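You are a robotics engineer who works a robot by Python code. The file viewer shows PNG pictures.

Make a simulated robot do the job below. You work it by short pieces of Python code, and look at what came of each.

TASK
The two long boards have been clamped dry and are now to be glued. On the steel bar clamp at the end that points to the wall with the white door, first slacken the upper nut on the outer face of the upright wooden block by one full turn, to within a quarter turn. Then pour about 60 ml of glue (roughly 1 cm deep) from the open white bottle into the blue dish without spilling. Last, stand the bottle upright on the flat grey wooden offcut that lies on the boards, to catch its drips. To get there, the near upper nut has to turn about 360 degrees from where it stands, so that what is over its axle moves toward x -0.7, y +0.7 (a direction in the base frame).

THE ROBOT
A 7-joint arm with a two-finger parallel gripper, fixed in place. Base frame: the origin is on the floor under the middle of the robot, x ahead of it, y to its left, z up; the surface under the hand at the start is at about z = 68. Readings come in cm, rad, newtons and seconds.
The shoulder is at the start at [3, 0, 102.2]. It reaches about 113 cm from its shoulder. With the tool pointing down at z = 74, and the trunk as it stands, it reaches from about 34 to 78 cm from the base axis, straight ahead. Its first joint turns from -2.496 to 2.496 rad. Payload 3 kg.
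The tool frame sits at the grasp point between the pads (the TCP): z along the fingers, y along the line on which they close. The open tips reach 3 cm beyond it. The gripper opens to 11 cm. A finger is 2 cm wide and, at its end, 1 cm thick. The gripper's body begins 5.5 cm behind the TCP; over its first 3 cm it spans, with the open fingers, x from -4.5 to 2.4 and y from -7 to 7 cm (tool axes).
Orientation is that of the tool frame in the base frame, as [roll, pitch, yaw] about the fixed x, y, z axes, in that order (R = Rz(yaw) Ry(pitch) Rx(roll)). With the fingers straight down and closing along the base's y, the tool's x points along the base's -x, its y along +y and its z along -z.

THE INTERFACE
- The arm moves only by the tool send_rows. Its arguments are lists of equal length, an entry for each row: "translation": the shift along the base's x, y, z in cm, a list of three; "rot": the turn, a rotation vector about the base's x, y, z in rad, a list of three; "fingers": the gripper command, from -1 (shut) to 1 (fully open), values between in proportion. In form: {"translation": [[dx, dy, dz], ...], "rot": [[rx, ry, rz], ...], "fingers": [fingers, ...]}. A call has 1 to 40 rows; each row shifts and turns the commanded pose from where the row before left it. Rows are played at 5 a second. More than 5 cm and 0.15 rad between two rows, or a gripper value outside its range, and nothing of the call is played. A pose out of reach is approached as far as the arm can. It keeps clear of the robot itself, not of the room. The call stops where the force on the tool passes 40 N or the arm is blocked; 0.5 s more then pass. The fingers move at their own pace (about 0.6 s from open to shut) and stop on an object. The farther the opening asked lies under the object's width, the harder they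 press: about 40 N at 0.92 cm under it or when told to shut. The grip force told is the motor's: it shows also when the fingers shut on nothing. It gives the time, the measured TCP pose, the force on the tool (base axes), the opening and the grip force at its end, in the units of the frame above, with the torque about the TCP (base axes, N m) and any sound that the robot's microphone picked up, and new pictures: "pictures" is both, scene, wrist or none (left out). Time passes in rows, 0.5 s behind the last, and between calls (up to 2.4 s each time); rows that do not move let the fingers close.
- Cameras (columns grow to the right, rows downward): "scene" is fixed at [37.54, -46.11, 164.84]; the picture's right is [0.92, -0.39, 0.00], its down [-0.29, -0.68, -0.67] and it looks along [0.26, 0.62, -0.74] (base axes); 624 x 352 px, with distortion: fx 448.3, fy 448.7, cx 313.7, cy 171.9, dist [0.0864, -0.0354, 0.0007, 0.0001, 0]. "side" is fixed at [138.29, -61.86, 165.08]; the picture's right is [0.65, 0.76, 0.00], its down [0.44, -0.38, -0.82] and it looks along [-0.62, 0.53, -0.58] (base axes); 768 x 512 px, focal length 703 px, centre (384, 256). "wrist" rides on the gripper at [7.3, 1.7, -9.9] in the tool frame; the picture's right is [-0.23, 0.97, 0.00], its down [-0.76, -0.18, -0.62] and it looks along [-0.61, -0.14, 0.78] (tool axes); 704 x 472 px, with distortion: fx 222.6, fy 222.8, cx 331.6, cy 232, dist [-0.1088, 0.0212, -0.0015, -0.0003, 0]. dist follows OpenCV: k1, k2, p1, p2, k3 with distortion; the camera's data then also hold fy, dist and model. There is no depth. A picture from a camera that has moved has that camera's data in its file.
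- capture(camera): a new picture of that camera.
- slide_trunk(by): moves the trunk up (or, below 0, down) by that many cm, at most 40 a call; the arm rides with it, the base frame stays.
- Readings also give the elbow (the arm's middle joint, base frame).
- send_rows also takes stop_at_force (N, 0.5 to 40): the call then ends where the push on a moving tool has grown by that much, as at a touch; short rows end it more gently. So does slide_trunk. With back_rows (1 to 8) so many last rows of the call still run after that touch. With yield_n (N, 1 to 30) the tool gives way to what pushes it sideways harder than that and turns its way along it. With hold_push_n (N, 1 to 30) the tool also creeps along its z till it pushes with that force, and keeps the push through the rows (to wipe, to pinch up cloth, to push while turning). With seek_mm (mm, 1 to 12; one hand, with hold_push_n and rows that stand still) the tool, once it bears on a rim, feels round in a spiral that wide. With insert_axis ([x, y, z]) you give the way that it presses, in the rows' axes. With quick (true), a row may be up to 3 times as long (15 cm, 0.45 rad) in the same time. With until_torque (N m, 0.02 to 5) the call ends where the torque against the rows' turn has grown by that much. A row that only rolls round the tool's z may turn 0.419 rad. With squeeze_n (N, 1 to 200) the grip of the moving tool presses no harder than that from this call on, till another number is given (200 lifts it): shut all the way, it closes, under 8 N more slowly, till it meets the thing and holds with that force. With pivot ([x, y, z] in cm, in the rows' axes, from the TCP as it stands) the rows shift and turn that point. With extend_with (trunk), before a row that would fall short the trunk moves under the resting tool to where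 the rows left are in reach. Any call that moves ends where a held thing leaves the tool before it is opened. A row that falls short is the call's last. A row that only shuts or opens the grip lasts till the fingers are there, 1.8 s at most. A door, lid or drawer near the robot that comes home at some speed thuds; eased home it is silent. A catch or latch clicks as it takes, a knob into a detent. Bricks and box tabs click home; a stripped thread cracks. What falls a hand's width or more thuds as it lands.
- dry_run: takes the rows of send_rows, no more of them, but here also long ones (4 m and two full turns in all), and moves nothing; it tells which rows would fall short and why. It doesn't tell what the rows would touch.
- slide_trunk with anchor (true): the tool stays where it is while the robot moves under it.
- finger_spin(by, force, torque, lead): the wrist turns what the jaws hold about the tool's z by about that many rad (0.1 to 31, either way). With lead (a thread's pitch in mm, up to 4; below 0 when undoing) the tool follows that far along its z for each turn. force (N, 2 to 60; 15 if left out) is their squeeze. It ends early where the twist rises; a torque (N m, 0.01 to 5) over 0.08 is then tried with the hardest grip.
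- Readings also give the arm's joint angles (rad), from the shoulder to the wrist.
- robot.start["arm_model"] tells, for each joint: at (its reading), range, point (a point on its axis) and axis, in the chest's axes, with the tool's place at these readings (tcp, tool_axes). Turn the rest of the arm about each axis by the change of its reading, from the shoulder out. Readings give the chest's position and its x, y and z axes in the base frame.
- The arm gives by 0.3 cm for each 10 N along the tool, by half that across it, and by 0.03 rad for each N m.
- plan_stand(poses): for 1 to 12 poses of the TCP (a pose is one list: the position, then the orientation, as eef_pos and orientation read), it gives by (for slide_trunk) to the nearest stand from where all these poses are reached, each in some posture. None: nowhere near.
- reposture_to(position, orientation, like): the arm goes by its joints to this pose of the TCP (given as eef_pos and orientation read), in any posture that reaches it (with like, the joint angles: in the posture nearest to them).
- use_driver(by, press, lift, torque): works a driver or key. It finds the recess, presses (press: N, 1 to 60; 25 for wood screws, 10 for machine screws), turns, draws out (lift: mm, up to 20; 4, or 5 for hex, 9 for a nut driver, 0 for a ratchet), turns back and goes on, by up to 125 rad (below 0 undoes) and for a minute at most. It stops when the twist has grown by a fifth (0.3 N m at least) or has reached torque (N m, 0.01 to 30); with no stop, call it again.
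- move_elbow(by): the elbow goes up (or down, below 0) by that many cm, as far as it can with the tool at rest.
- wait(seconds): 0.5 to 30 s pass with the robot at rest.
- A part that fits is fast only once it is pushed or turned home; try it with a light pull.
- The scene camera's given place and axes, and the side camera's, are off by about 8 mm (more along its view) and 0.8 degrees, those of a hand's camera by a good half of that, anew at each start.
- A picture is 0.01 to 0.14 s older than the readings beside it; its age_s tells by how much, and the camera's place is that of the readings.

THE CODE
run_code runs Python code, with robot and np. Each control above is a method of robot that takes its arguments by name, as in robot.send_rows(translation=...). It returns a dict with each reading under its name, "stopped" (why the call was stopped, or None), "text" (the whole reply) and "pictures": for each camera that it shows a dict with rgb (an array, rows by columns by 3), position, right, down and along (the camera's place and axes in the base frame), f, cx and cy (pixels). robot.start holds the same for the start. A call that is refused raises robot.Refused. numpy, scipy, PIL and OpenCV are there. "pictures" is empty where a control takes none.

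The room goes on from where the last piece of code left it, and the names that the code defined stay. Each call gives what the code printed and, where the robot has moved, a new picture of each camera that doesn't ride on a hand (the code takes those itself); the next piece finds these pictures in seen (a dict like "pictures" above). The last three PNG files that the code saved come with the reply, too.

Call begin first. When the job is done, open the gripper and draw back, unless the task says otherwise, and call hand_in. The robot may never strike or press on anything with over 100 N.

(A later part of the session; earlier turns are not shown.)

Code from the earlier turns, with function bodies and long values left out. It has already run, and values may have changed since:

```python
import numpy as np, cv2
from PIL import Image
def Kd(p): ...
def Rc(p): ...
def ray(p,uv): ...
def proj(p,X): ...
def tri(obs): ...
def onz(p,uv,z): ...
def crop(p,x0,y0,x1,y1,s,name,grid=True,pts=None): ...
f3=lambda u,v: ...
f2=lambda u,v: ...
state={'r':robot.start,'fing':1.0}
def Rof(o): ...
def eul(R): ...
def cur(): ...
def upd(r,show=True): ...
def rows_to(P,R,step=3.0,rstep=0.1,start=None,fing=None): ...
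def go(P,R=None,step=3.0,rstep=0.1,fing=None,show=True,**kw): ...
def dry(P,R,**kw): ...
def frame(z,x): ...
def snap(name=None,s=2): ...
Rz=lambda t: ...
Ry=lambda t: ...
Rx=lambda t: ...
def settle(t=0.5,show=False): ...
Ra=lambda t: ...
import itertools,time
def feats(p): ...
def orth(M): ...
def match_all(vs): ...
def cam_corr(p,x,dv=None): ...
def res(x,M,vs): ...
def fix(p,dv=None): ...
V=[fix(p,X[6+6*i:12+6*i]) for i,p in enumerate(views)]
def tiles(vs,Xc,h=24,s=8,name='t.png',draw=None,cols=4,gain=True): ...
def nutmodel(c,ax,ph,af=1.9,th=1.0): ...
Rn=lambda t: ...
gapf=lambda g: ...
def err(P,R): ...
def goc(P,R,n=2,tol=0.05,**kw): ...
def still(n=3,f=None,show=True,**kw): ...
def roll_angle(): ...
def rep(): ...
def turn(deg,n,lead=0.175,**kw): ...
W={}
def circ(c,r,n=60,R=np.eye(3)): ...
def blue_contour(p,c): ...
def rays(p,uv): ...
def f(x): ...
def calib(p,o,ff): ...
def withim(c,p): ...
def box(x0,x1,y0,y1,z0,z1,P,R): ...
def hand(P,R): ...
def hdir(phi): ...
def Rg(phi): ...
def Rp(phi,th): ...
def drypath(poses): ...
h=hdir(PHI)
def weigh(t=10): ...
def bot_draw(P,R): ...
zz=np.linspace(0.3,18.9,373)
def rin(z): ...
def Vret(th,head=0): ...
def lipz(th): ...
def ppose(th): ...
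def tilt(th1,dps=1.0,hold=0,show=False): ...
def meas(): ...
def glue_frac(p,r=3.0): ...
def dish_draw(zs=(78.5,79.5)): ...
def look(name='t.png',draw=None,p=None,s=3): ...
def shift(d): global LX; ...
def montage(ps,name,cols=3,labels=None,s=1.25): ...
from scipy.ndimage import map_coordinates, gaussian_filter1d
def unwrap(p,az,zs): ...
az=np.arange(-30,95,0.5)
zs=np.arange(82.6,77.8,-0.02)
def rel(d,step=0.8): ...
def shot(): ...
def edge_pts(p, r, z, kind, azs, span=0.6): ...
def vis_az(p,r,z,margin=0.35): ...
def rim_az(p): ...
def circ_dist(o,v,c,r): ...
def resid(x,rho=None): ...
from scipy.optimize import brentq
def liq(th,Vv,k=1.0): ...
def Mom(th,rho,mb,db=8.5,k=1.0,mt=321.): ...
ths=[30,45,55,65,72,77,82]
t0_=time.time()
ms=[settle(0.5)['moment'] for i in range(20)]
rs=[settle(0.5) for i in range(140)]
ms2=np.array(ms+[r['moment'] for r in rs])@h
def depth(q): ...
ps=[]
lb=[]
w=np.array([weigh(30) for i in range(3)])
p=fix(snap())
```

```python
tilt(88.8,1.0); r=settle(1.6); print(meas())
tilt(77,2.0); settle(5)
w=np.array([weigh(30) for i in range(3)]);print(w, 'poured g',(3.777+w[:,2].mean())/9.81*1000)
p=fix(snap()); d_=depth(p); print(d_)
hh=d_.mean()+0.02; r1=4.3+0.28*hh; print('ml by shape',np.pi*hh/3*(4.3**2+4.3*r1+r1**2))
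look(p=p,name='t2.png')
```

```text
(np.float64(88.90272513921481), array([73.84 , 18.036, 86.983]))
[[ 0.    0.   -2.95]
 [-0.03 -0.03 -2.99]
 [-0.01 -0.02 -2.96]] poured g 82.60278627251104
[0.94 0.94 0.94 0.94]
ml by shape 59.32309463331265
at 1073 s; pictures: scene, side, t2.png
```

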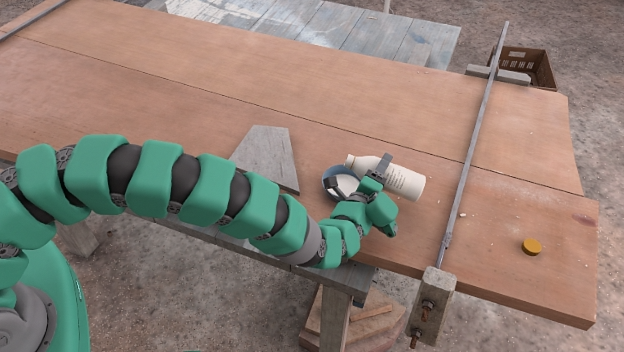

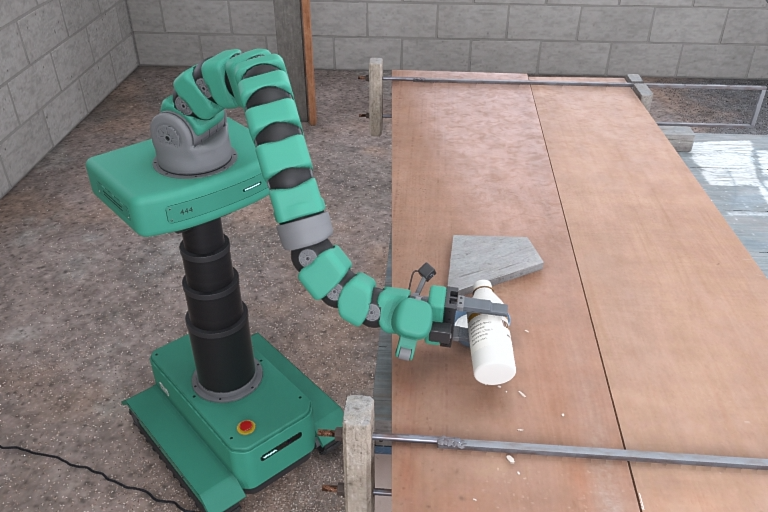

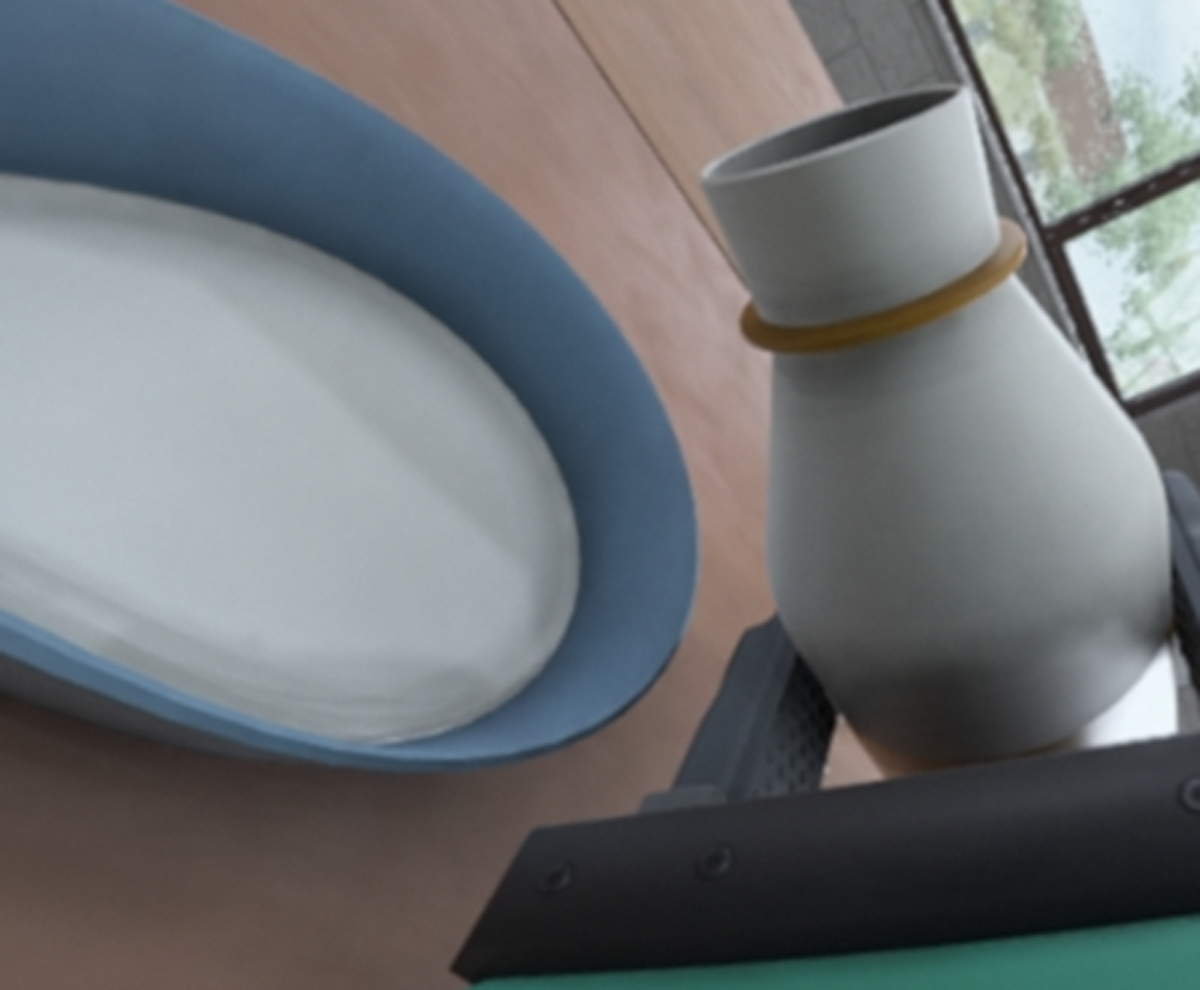

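```python
tilt(40,1.5); tilt(0,1.5); settle(3,True)
poly_=np.array([W[k][:2] for k in ('off_tip','off_b','off_c','off_d')],np.float32)
best=max(((cv2.pointPolygonTest(poly_,(float(x),float(y)),True),x,y) for x in np.arange(52,68,0.1) for y in np.arange(28,46,0.1)));print(best)
O=np.array([best[1],best[2],79.85])
PH2=65
print(cur()[0])
drypath([(O+[0,0,15.5],Rg(PH2)),(O+[0,0,9.5],Rg(PH2)),(O+[0,0,10.5]-hdir(PH2)*10,Rg(PH2)),(O+[0,0,25]-hdir(PH2)*12,Rg(PH2))])
go(O+[0,0,15.5]-hdir(PH2)*0.2,Rg(PH2),step=0.9,rstep=0.02); settle(2,True)
p=fix(snap('v1.png'))
```

```text
t 1087.1 pos [74.96, 16.78, 95.25] ori [3.112, -1.393, 0.904] F [-0.3, 1.5, -3.4] M [-0.03, 0.0, 0.01] gap 6.74 gf 19.6 q [-0.162, 0.34, 0.274, 0.4, 1.742, 0.335, 0.377] chest 102.14 stopped None
(7.588815513359823, np.float64(59.400000000000105), np.float64(36.800000000000125))
[74.96 16.78 95.25]
every row is in reach
t 1093.6 pos [59.25, 36.61, 95.23] ori [-3.121, -1.392, 1.11] F [-0.4, 0.0, -2.5] M [0.02, -0.02, -0.03] gap 6.74 gf 19.5 q [-0.447, 0.304, 0.342, 0.496, 1.855, 0.325, 0.01] chest 103.03 stopped None
t 1095.6 pos [59.25, 36.61, 95.23] ori [-3.121, -1.392, 1.11] F [0.2, 0.8, -3.1] M [-0.03, 0.01, 0.04] gap 6.74 gf 19.6 q [-0.447, 0.304, 0.342, 0.496, 1.855, 0.325, 0.01] chest 103.03 stopped None
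at 1096 s; pictures: scene, side, v1.png
```

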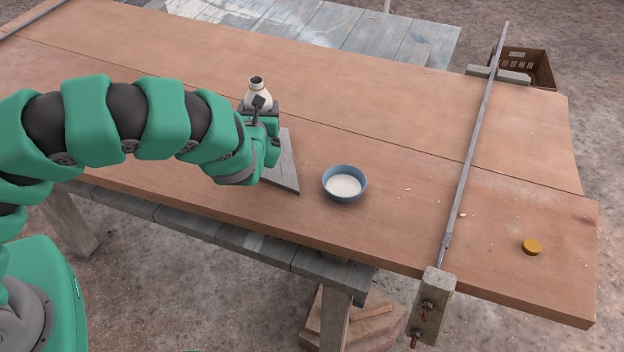

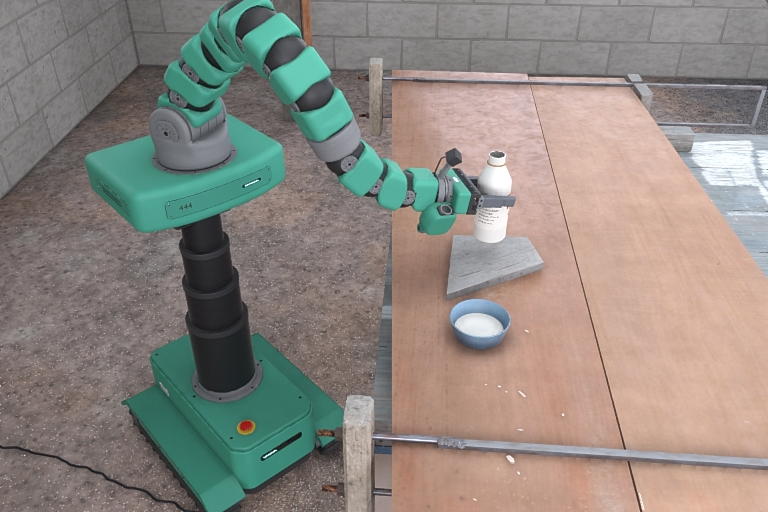

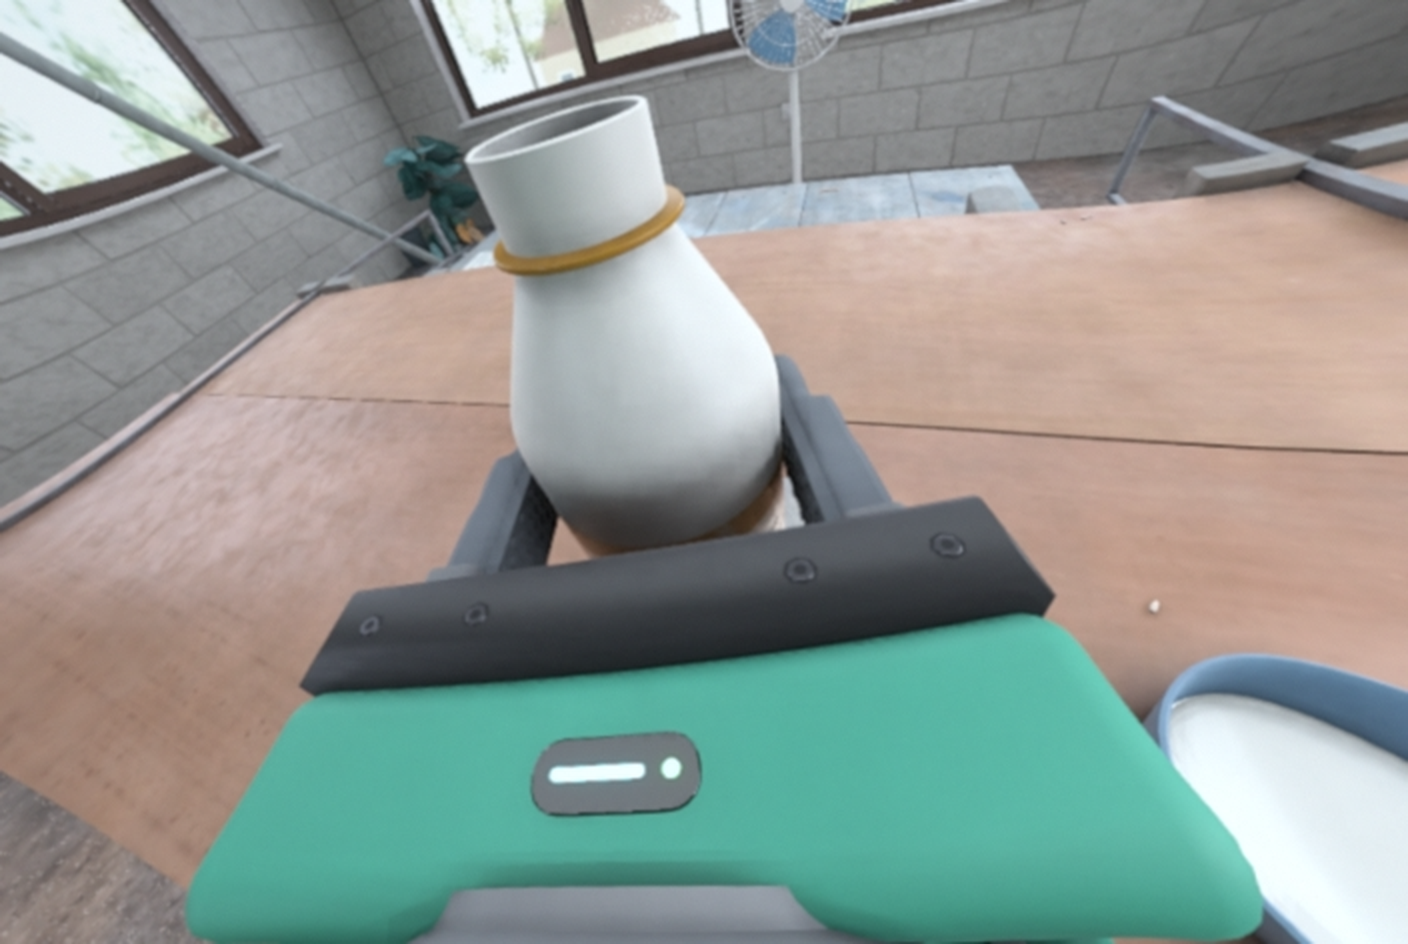

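```python
Pt=O-hdir(PH2)*0.2
r=go(Pt+[0,0,11.4],Rg(PH2),step=0.5,stop_at_force=4)
print(weigh(2))
if not r['stopped']:
    r=go(Pt+[0,0,9.6],Rg(PH2),step=0.08,stop_at_force=2.5)
print(weigh(3),cur()[0],state['r']['moment'])
```

```text
t 1100.0 pos [59.27, 36.44, 91.25] ori [3.116, -1.401, 1.157] F [0.4, 0.0, -3.4] M [-0.01, -0.02, -0.01] gap 6.74 gf 20.1 q [-0.463, 0.339, 0.347, 0.483, 1.85, 0.349, -0.026] chest 103.03 stopped None
[-0.14 -0.12 -2.91]
t 1105.5 pos [59.26, 36.6, 90.22] ori [3.139, -1.399, 1.14] F [0.0, 1.3, -0.7] M [-0.04, -0.06, 0.02] gap 6.74 gf 19.6 q [-0.468, 0.347, 0.346, 0.48, 1.845, 0.354, -0.017] chest 103.03 stopped stopped in row 15: the force on the tool changed by as much as was asked; the commanded pose now lies on the row's line, as far along as the tool got
[ 0.29  0.1  -0.65] [59.25 36.6  90.22] [-0.05, -0.01, 0.03]
at 1109 s; pictures: scene, side
```

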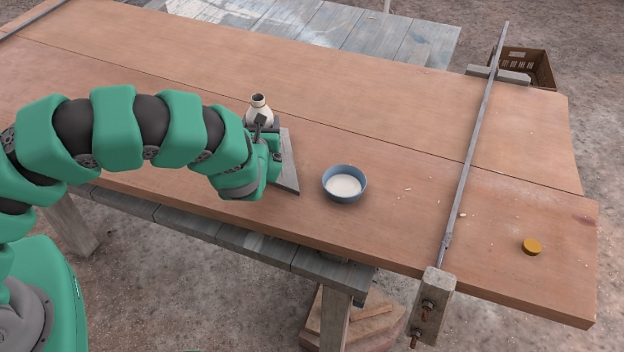

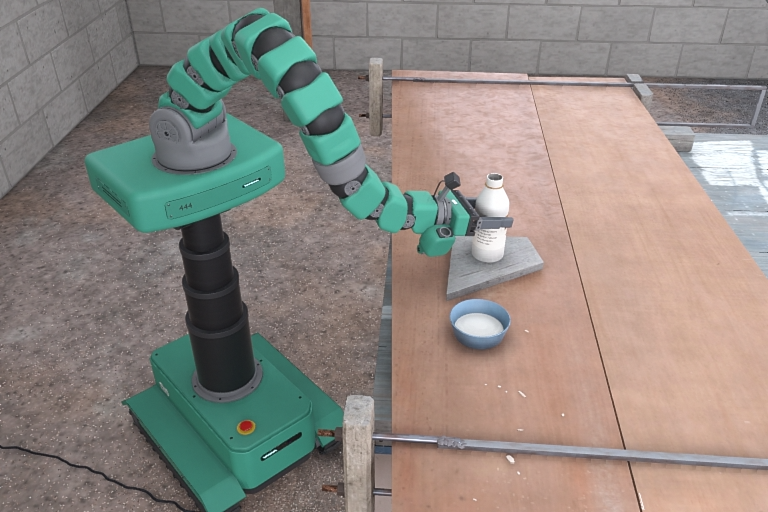

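```python
still(4,gapf(7.6)); still(4,1.0)
P,R=cur(); h2=hdir(PH2)
drypath([(P-h2*11+[0,0,1],R),(P-h2*12+[0,0,16],R)])
r=go(P-h2*11+[0,0,1],R,step=0.8,stop_at_force=4)
settle(1); p=fix(snap('v1.png'))
if not r['stopped']:
    go(P-h2*12+[0,0,16],R,step=2); settle(2); p=fix(snap('v2.png'))
```

```text
t 1112.1 pos [59.31, 36.6, 90.23] ori [-3.139, -1.397, 1.137] F [-0.1, -0.4, 0.7] M [0.0, -0.03, 0.03] gap 7.63 gf 0.1 q [-0.468, 0.347, 0.346, 0.478, 1.845, 0.353, -0.014] chest 103.03 stopped None
t 1113.3 pos [59.23, 36.62, 90.24] ori [-3.135, -1.396, 1.132] F [-0.5, 0.4, -0.2] M [-0.01, 0.0, -0.02] gap 11.01 gf 0.1 q [-0.469, 0.347, 0.346, 0.478, 1.845, 0.354, -0.016] chest 103.03 stopped None
every row is in reach
t 1118.1 pos [54.72, 26.62, 91.37] ori [-3.134, -1.396, 1.126] F [0.7, -0.6, 0.6] M [0.0, 0.0, 0.01] gap 11.01 gf 0.1 q [-0.162, 0.325, 0.346, 0.55, 1.653, 0.346, -0.164] chest 103.03 stopped None
t 1122.1 pos [54.04, 25.76, 106.19] ori [-3.136, -1.396, 1.129] F [0.8, -0.3, -0.2] M [0.01, 0.01, -0.01] gap 11.01 gf 0.1 q [-0.103, 0.182, 0.34, 0.581, 1.611, 0.272, 0.112] chest 102.16 stopped None
at 1124 s; pictures: scene, side, v1.png, v2.png
```

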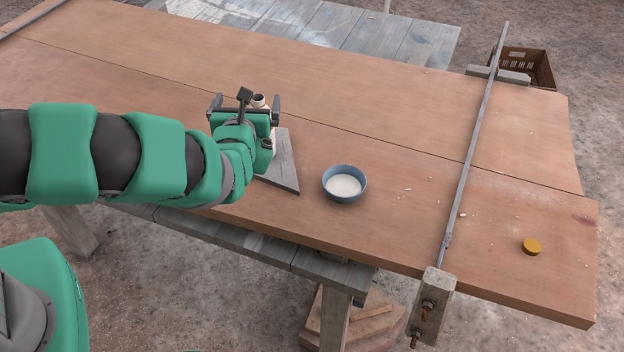

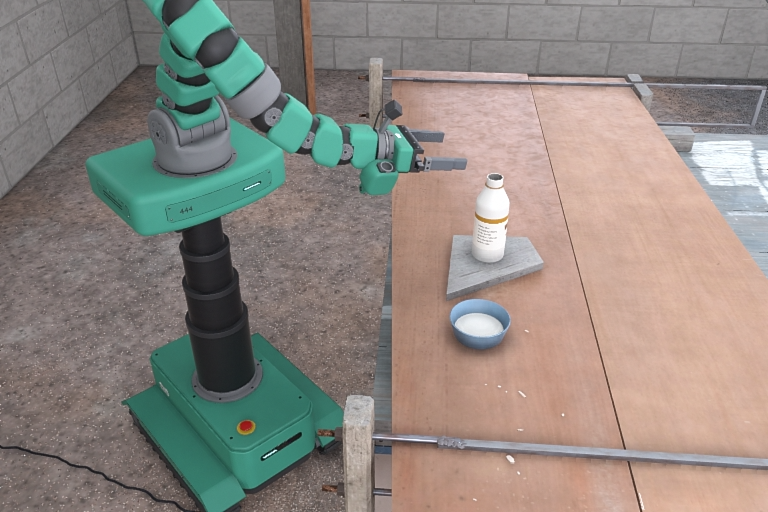

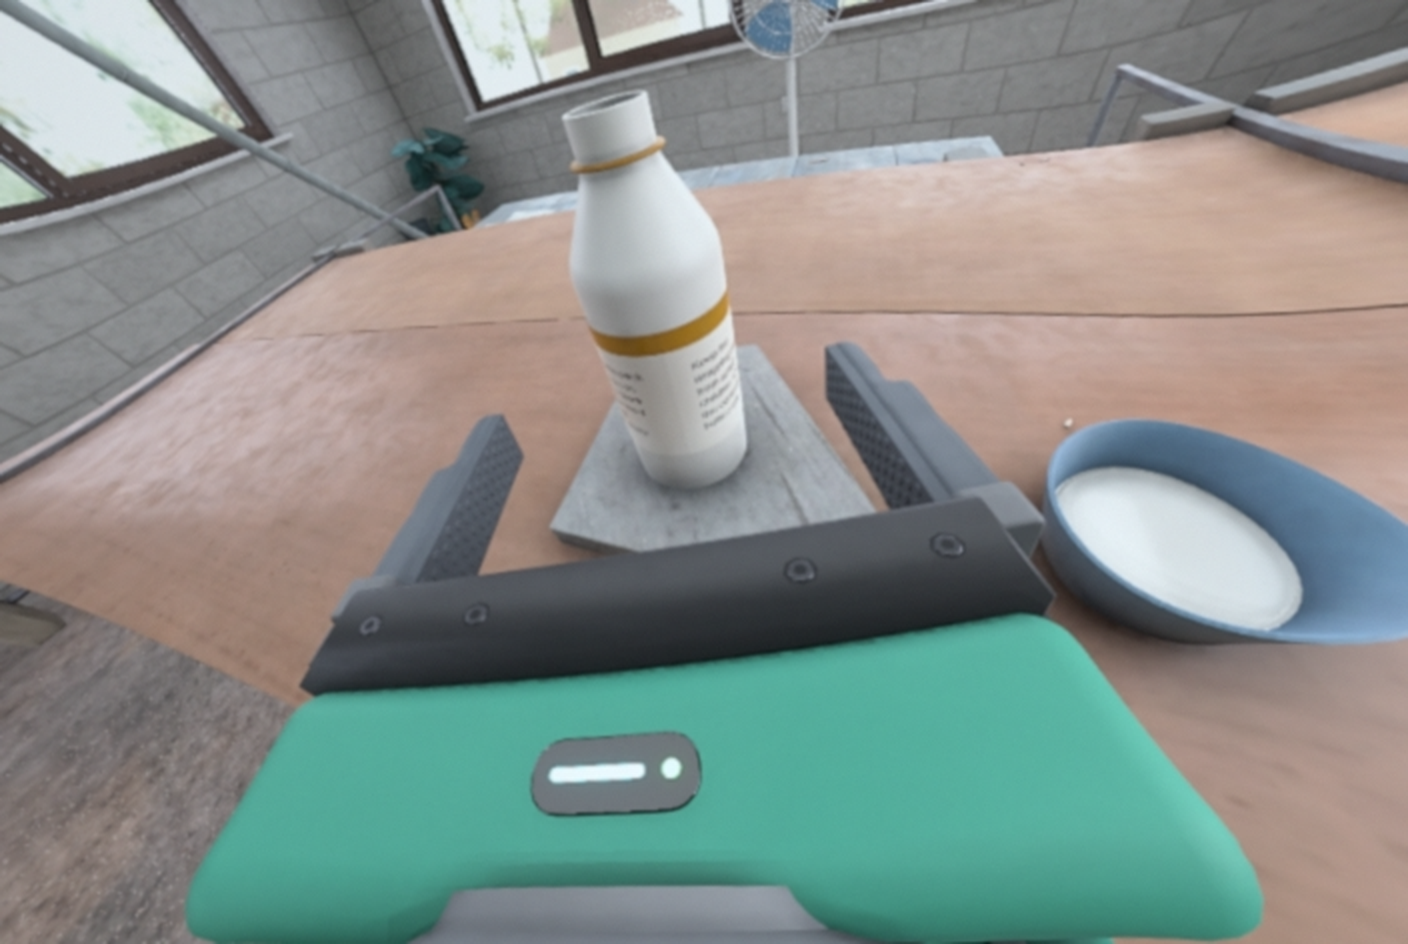

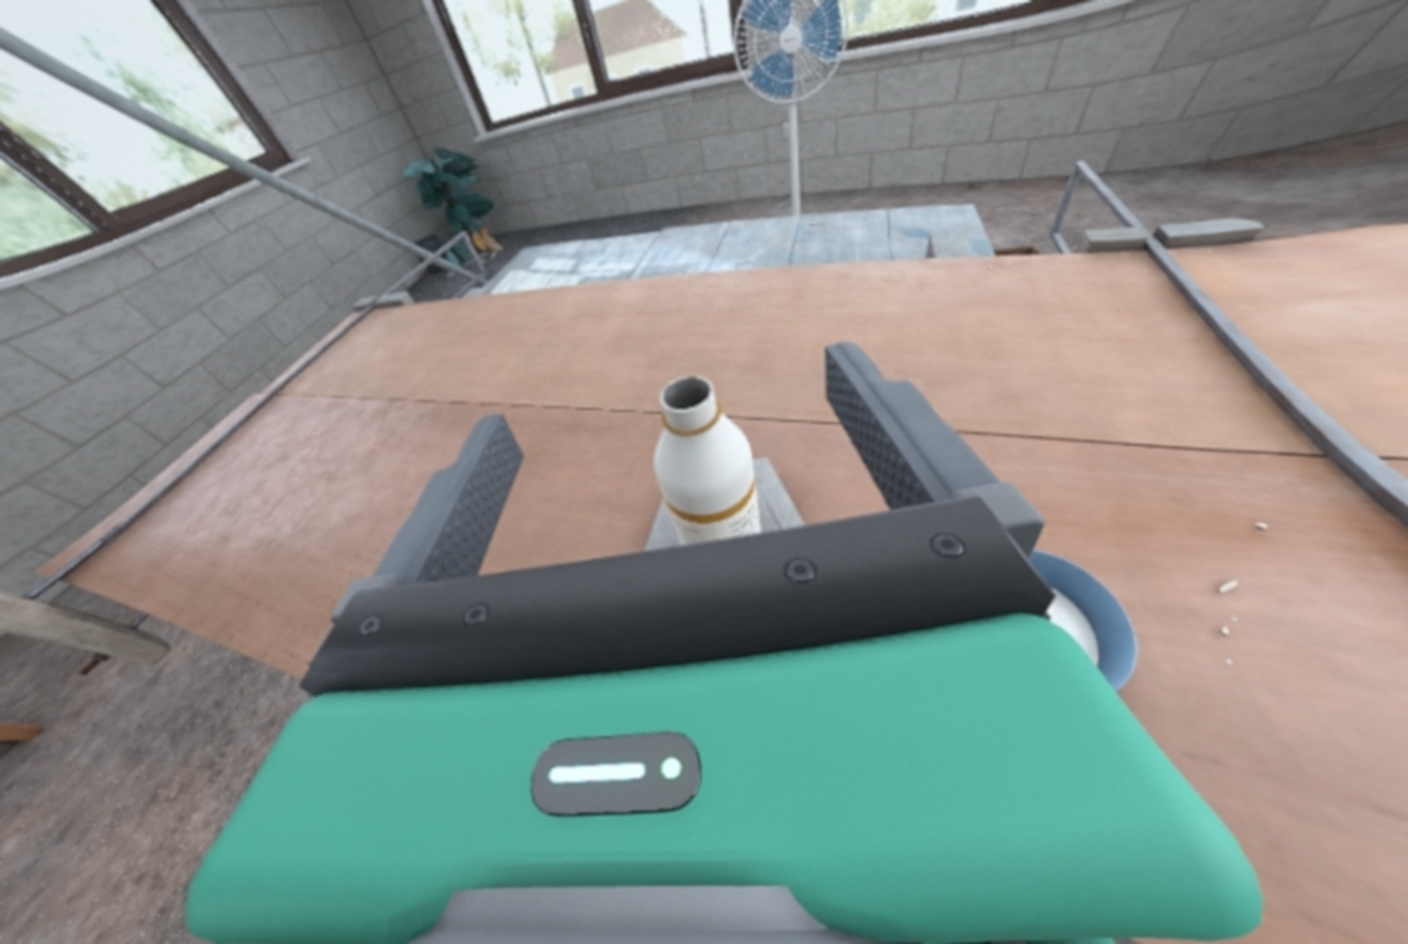

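```python
for uv in ((1234,620),(1229,662),(1224,631)): print(onz(p,f2(*uv),78.2))
Rv=frame(hdir(50)*0.6+np.array([0,0,-0.8]),[0,0,1])
drypath([(np.array([62,12,108.]),Rg(55)),(np.array([84,17,97.]),Rv)])
go([62,12,108.],Rg(55),step=2.5)
go([84,17,97.],Rv,step=2,rstep=0.06); settle(1); pA=fix(snap('v1.png'))
def ortho(q,name=None,x0=64,x1=96,y0=0,y1=30,s=20):
    xs,ys=np.meshgrid(np.arange(x0,x1,1/s),np.arange(y1,y0,-1/s))
    uv=proj(q,np.c_[xs.ravel(),ys.ravel(),np.full(xs.size,78.2)]).reshape(xs.shape+(2,)).astype(np.float32)
    return cv2.remap(q['rgb'],uv[...,0],uv[...,1],cv2.INTER_CUBIC)
Image.fromarray(np.hstack([ortho(V[1]),ortho(pA)])).save('t.png')
```

```text
[87.557  9.904 78.2  ]
[84.103  8.623 78.2  ]
[86.188  9.831 78.2  ]
every row is in reach
t 1128.4 pos [62.21, 12.12, 107.96] ori [3.13, -1.396, 0.977] F [0.2, 0.2, 0.7] M [0.0, -0.02, -0.02] gap 11.01 gf 0.1 q [0.106, 0.187, 0.283, 0.524, 1.471, 0.304, 0.414] chest 101.43 stopped None
t 1131.4 pos [83.92, 17.13, 97.06] ori [-3.136, -0.647, 0.868] F [0.5, 0.7, 0.5] M [0.03, 0.01, 0.03] gap 11.01 gf 0.2 q [0.199, 0.401, -0.182, 0.12, 0.642, 0.332, 2.21] chest 100.61 stopped None
at 1132 s; pictures: scene, side, v1.png, t.png
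```

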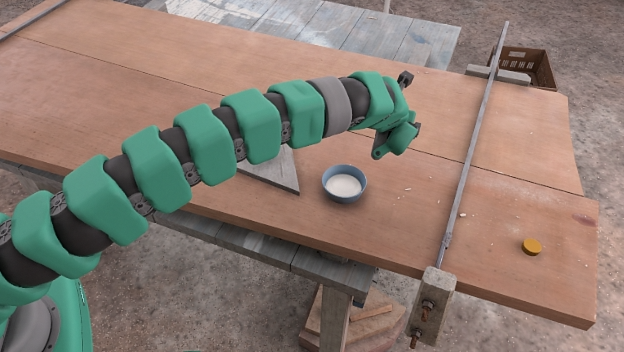

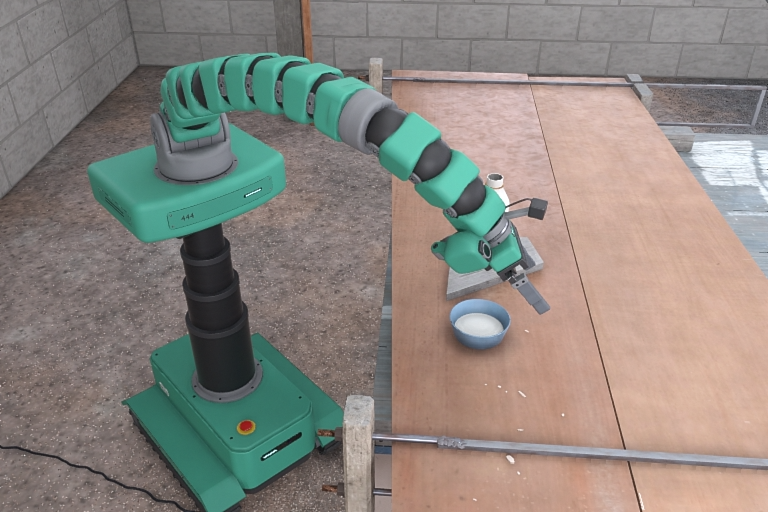

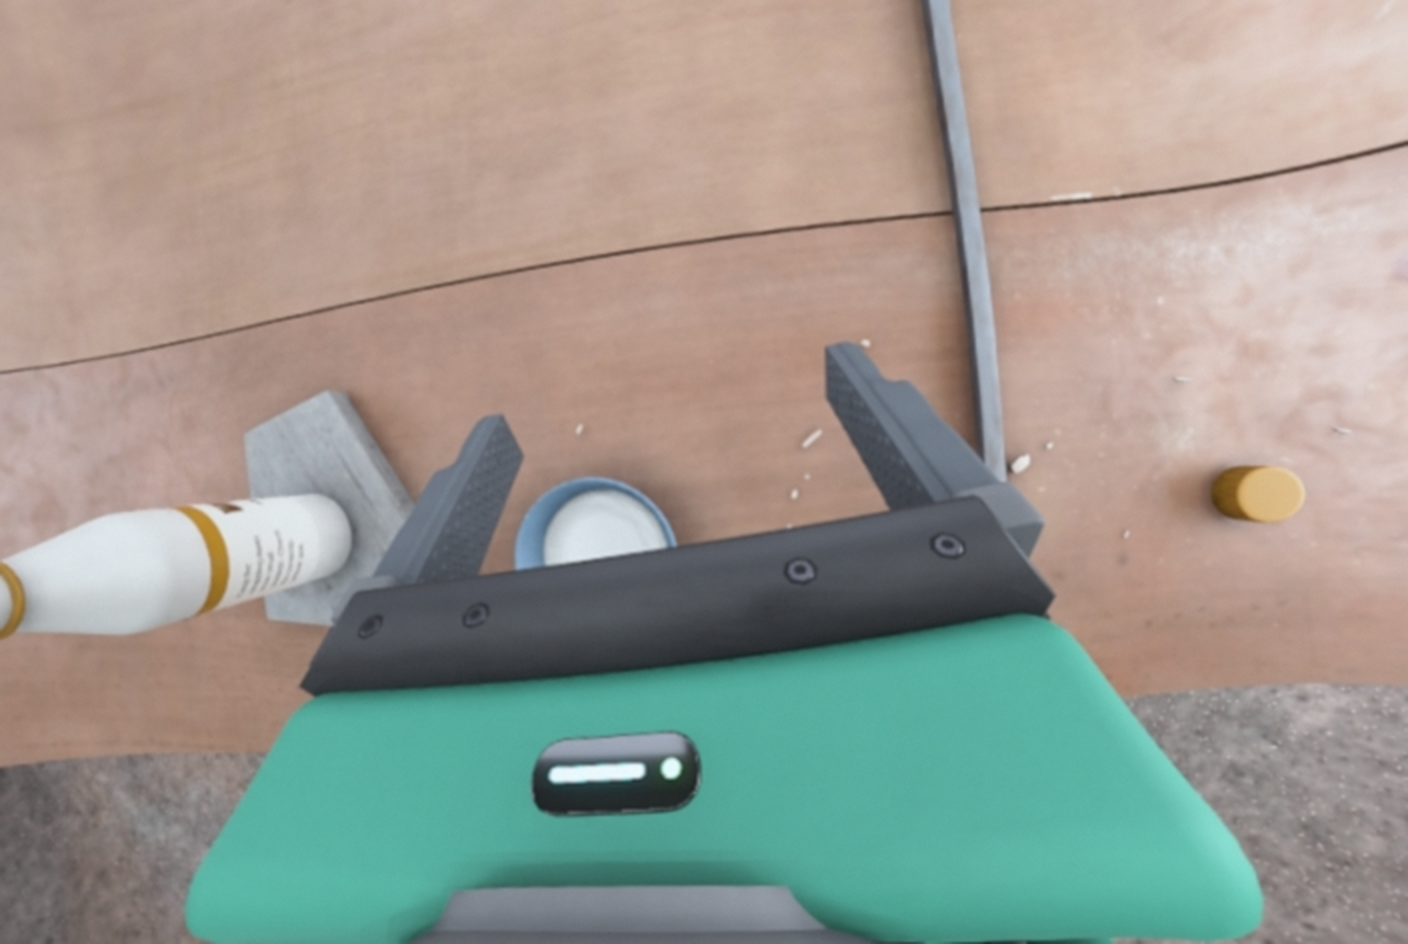

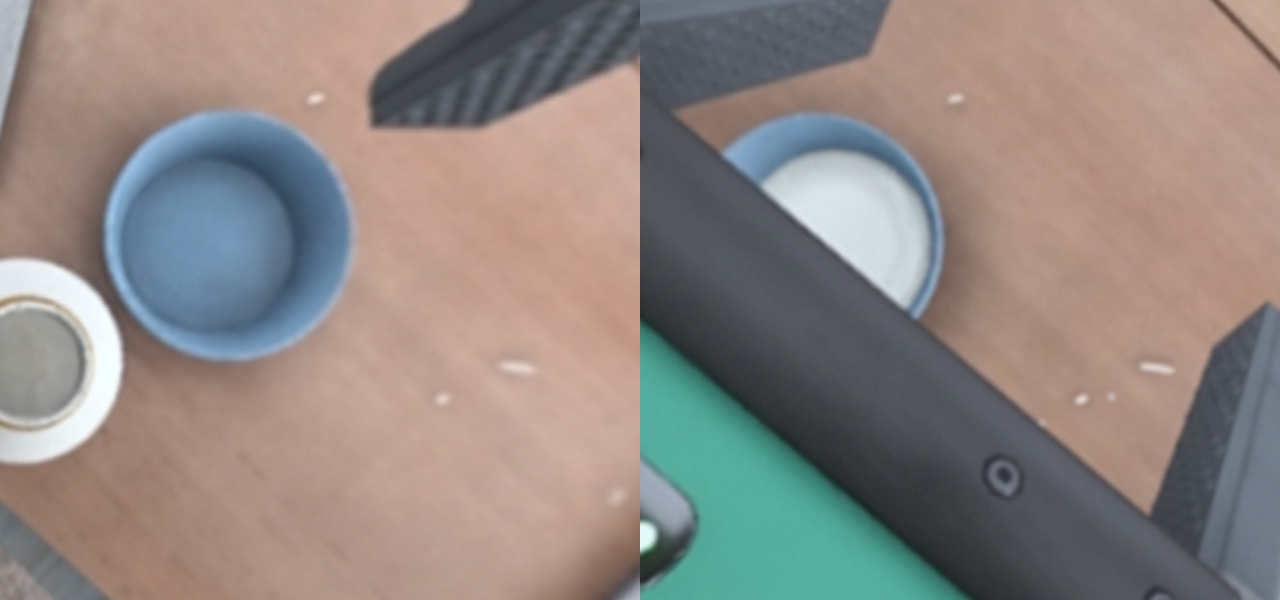

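```python
Pv=np.array([73,4,100.])
drypath([(Pv,Rv),(np.array([62,0,112.]),Rv)])
go(Pv,Rv,step=2); settle(1); pB=fix(snap('v1.png'))
Image.fromarray(np.hstack([ortho(V[1]),ortho(pB)])).save('t.png')
go([62,0,112.],Rv,step=2); settle(3,True)
```

```text
every row is in reach
t 1137.1 pos [73.08, 3.8, 100.04] ori [3.139, -0.643, 0.868] F [0.3, -0.8, -0.2] M [-0.03, 0.0, -0.01] gap 11.01 gf 0.1 q [0.243, 0.258, -0.087, 0.323, 0.892, 0.291, 1.646] chest 100.61 stopped None
t 1142.5 pos [61.86, 0.25, 111.92] ori [3.138, -0.639, 0.881] F [0.8, -0.2, 0.3] M [0.0, 0.03, -0.02] gap 11.01 gf 0.0 q [0.351, 0.126, -0.098, 0.394, 0.895, 0.353, 1.593] chest 100.64 stopped None
t 1145.5 pos [61.84, 0.29, 111.96] ori [3.138, -0.639, 0.883] F [0.1, 1.1, 0.5] M [0.06, -0.03, 0.0] gap 11.01 gf 0.0 q [0.353, 0.126, -0.098, 0.394, 0.895, 0.353, 1.595] chest 100.64 stopped None
at 1145 s; pictures: scene, side, v1.png, t.png
```

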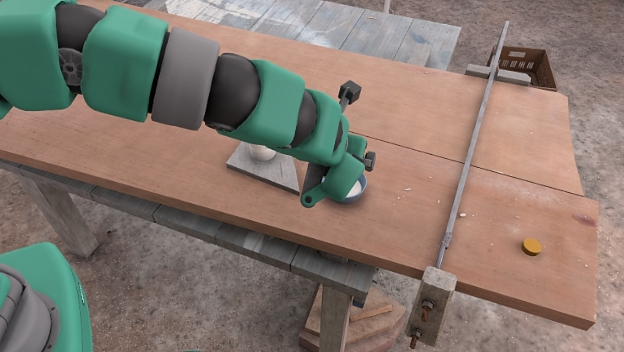

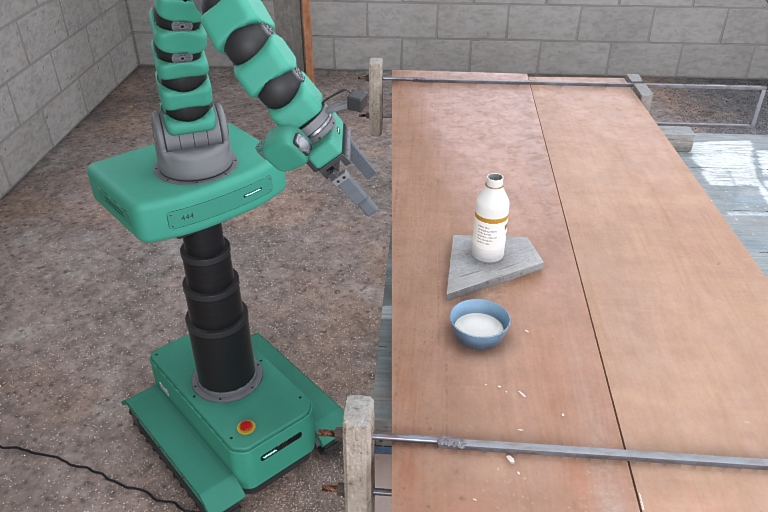

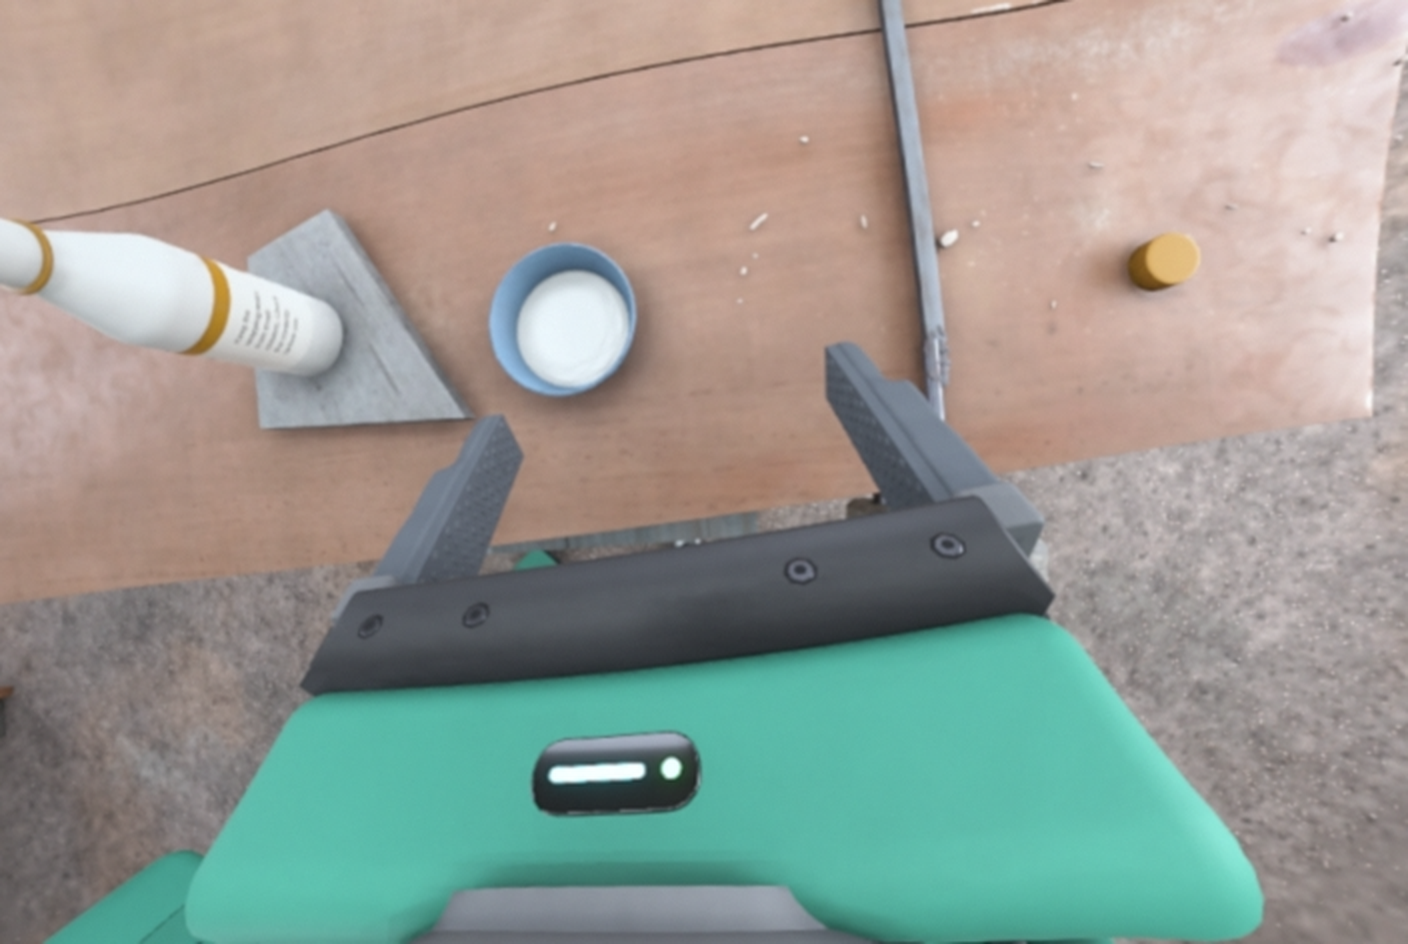

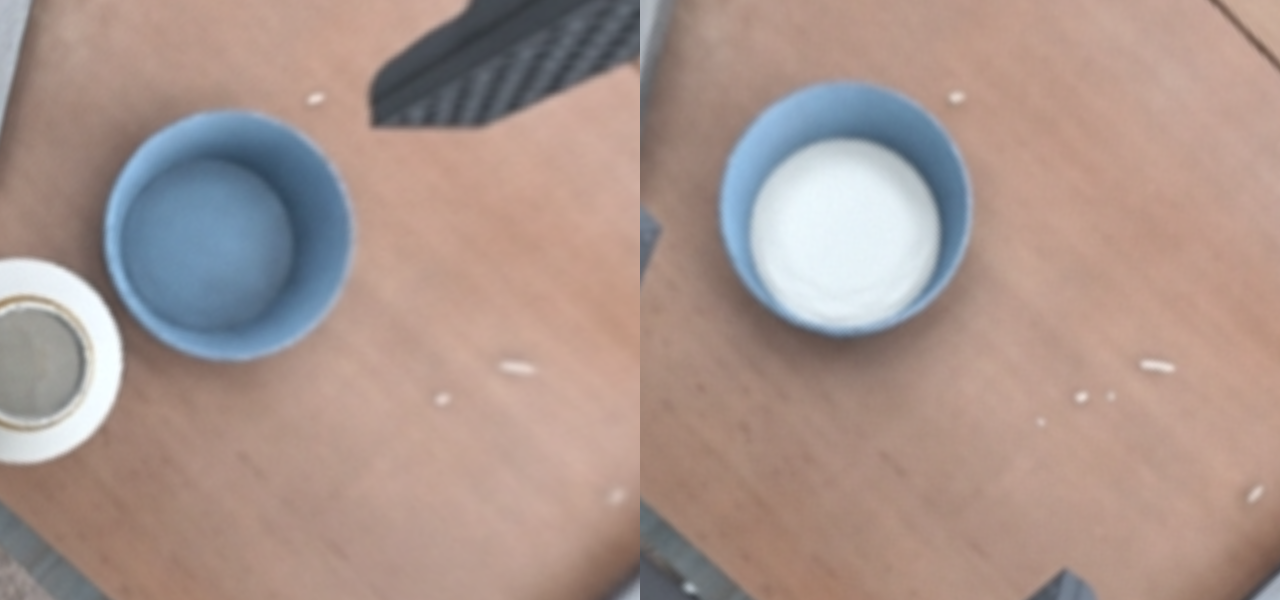

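Request:
hand_in()

```text
Handed in.
```

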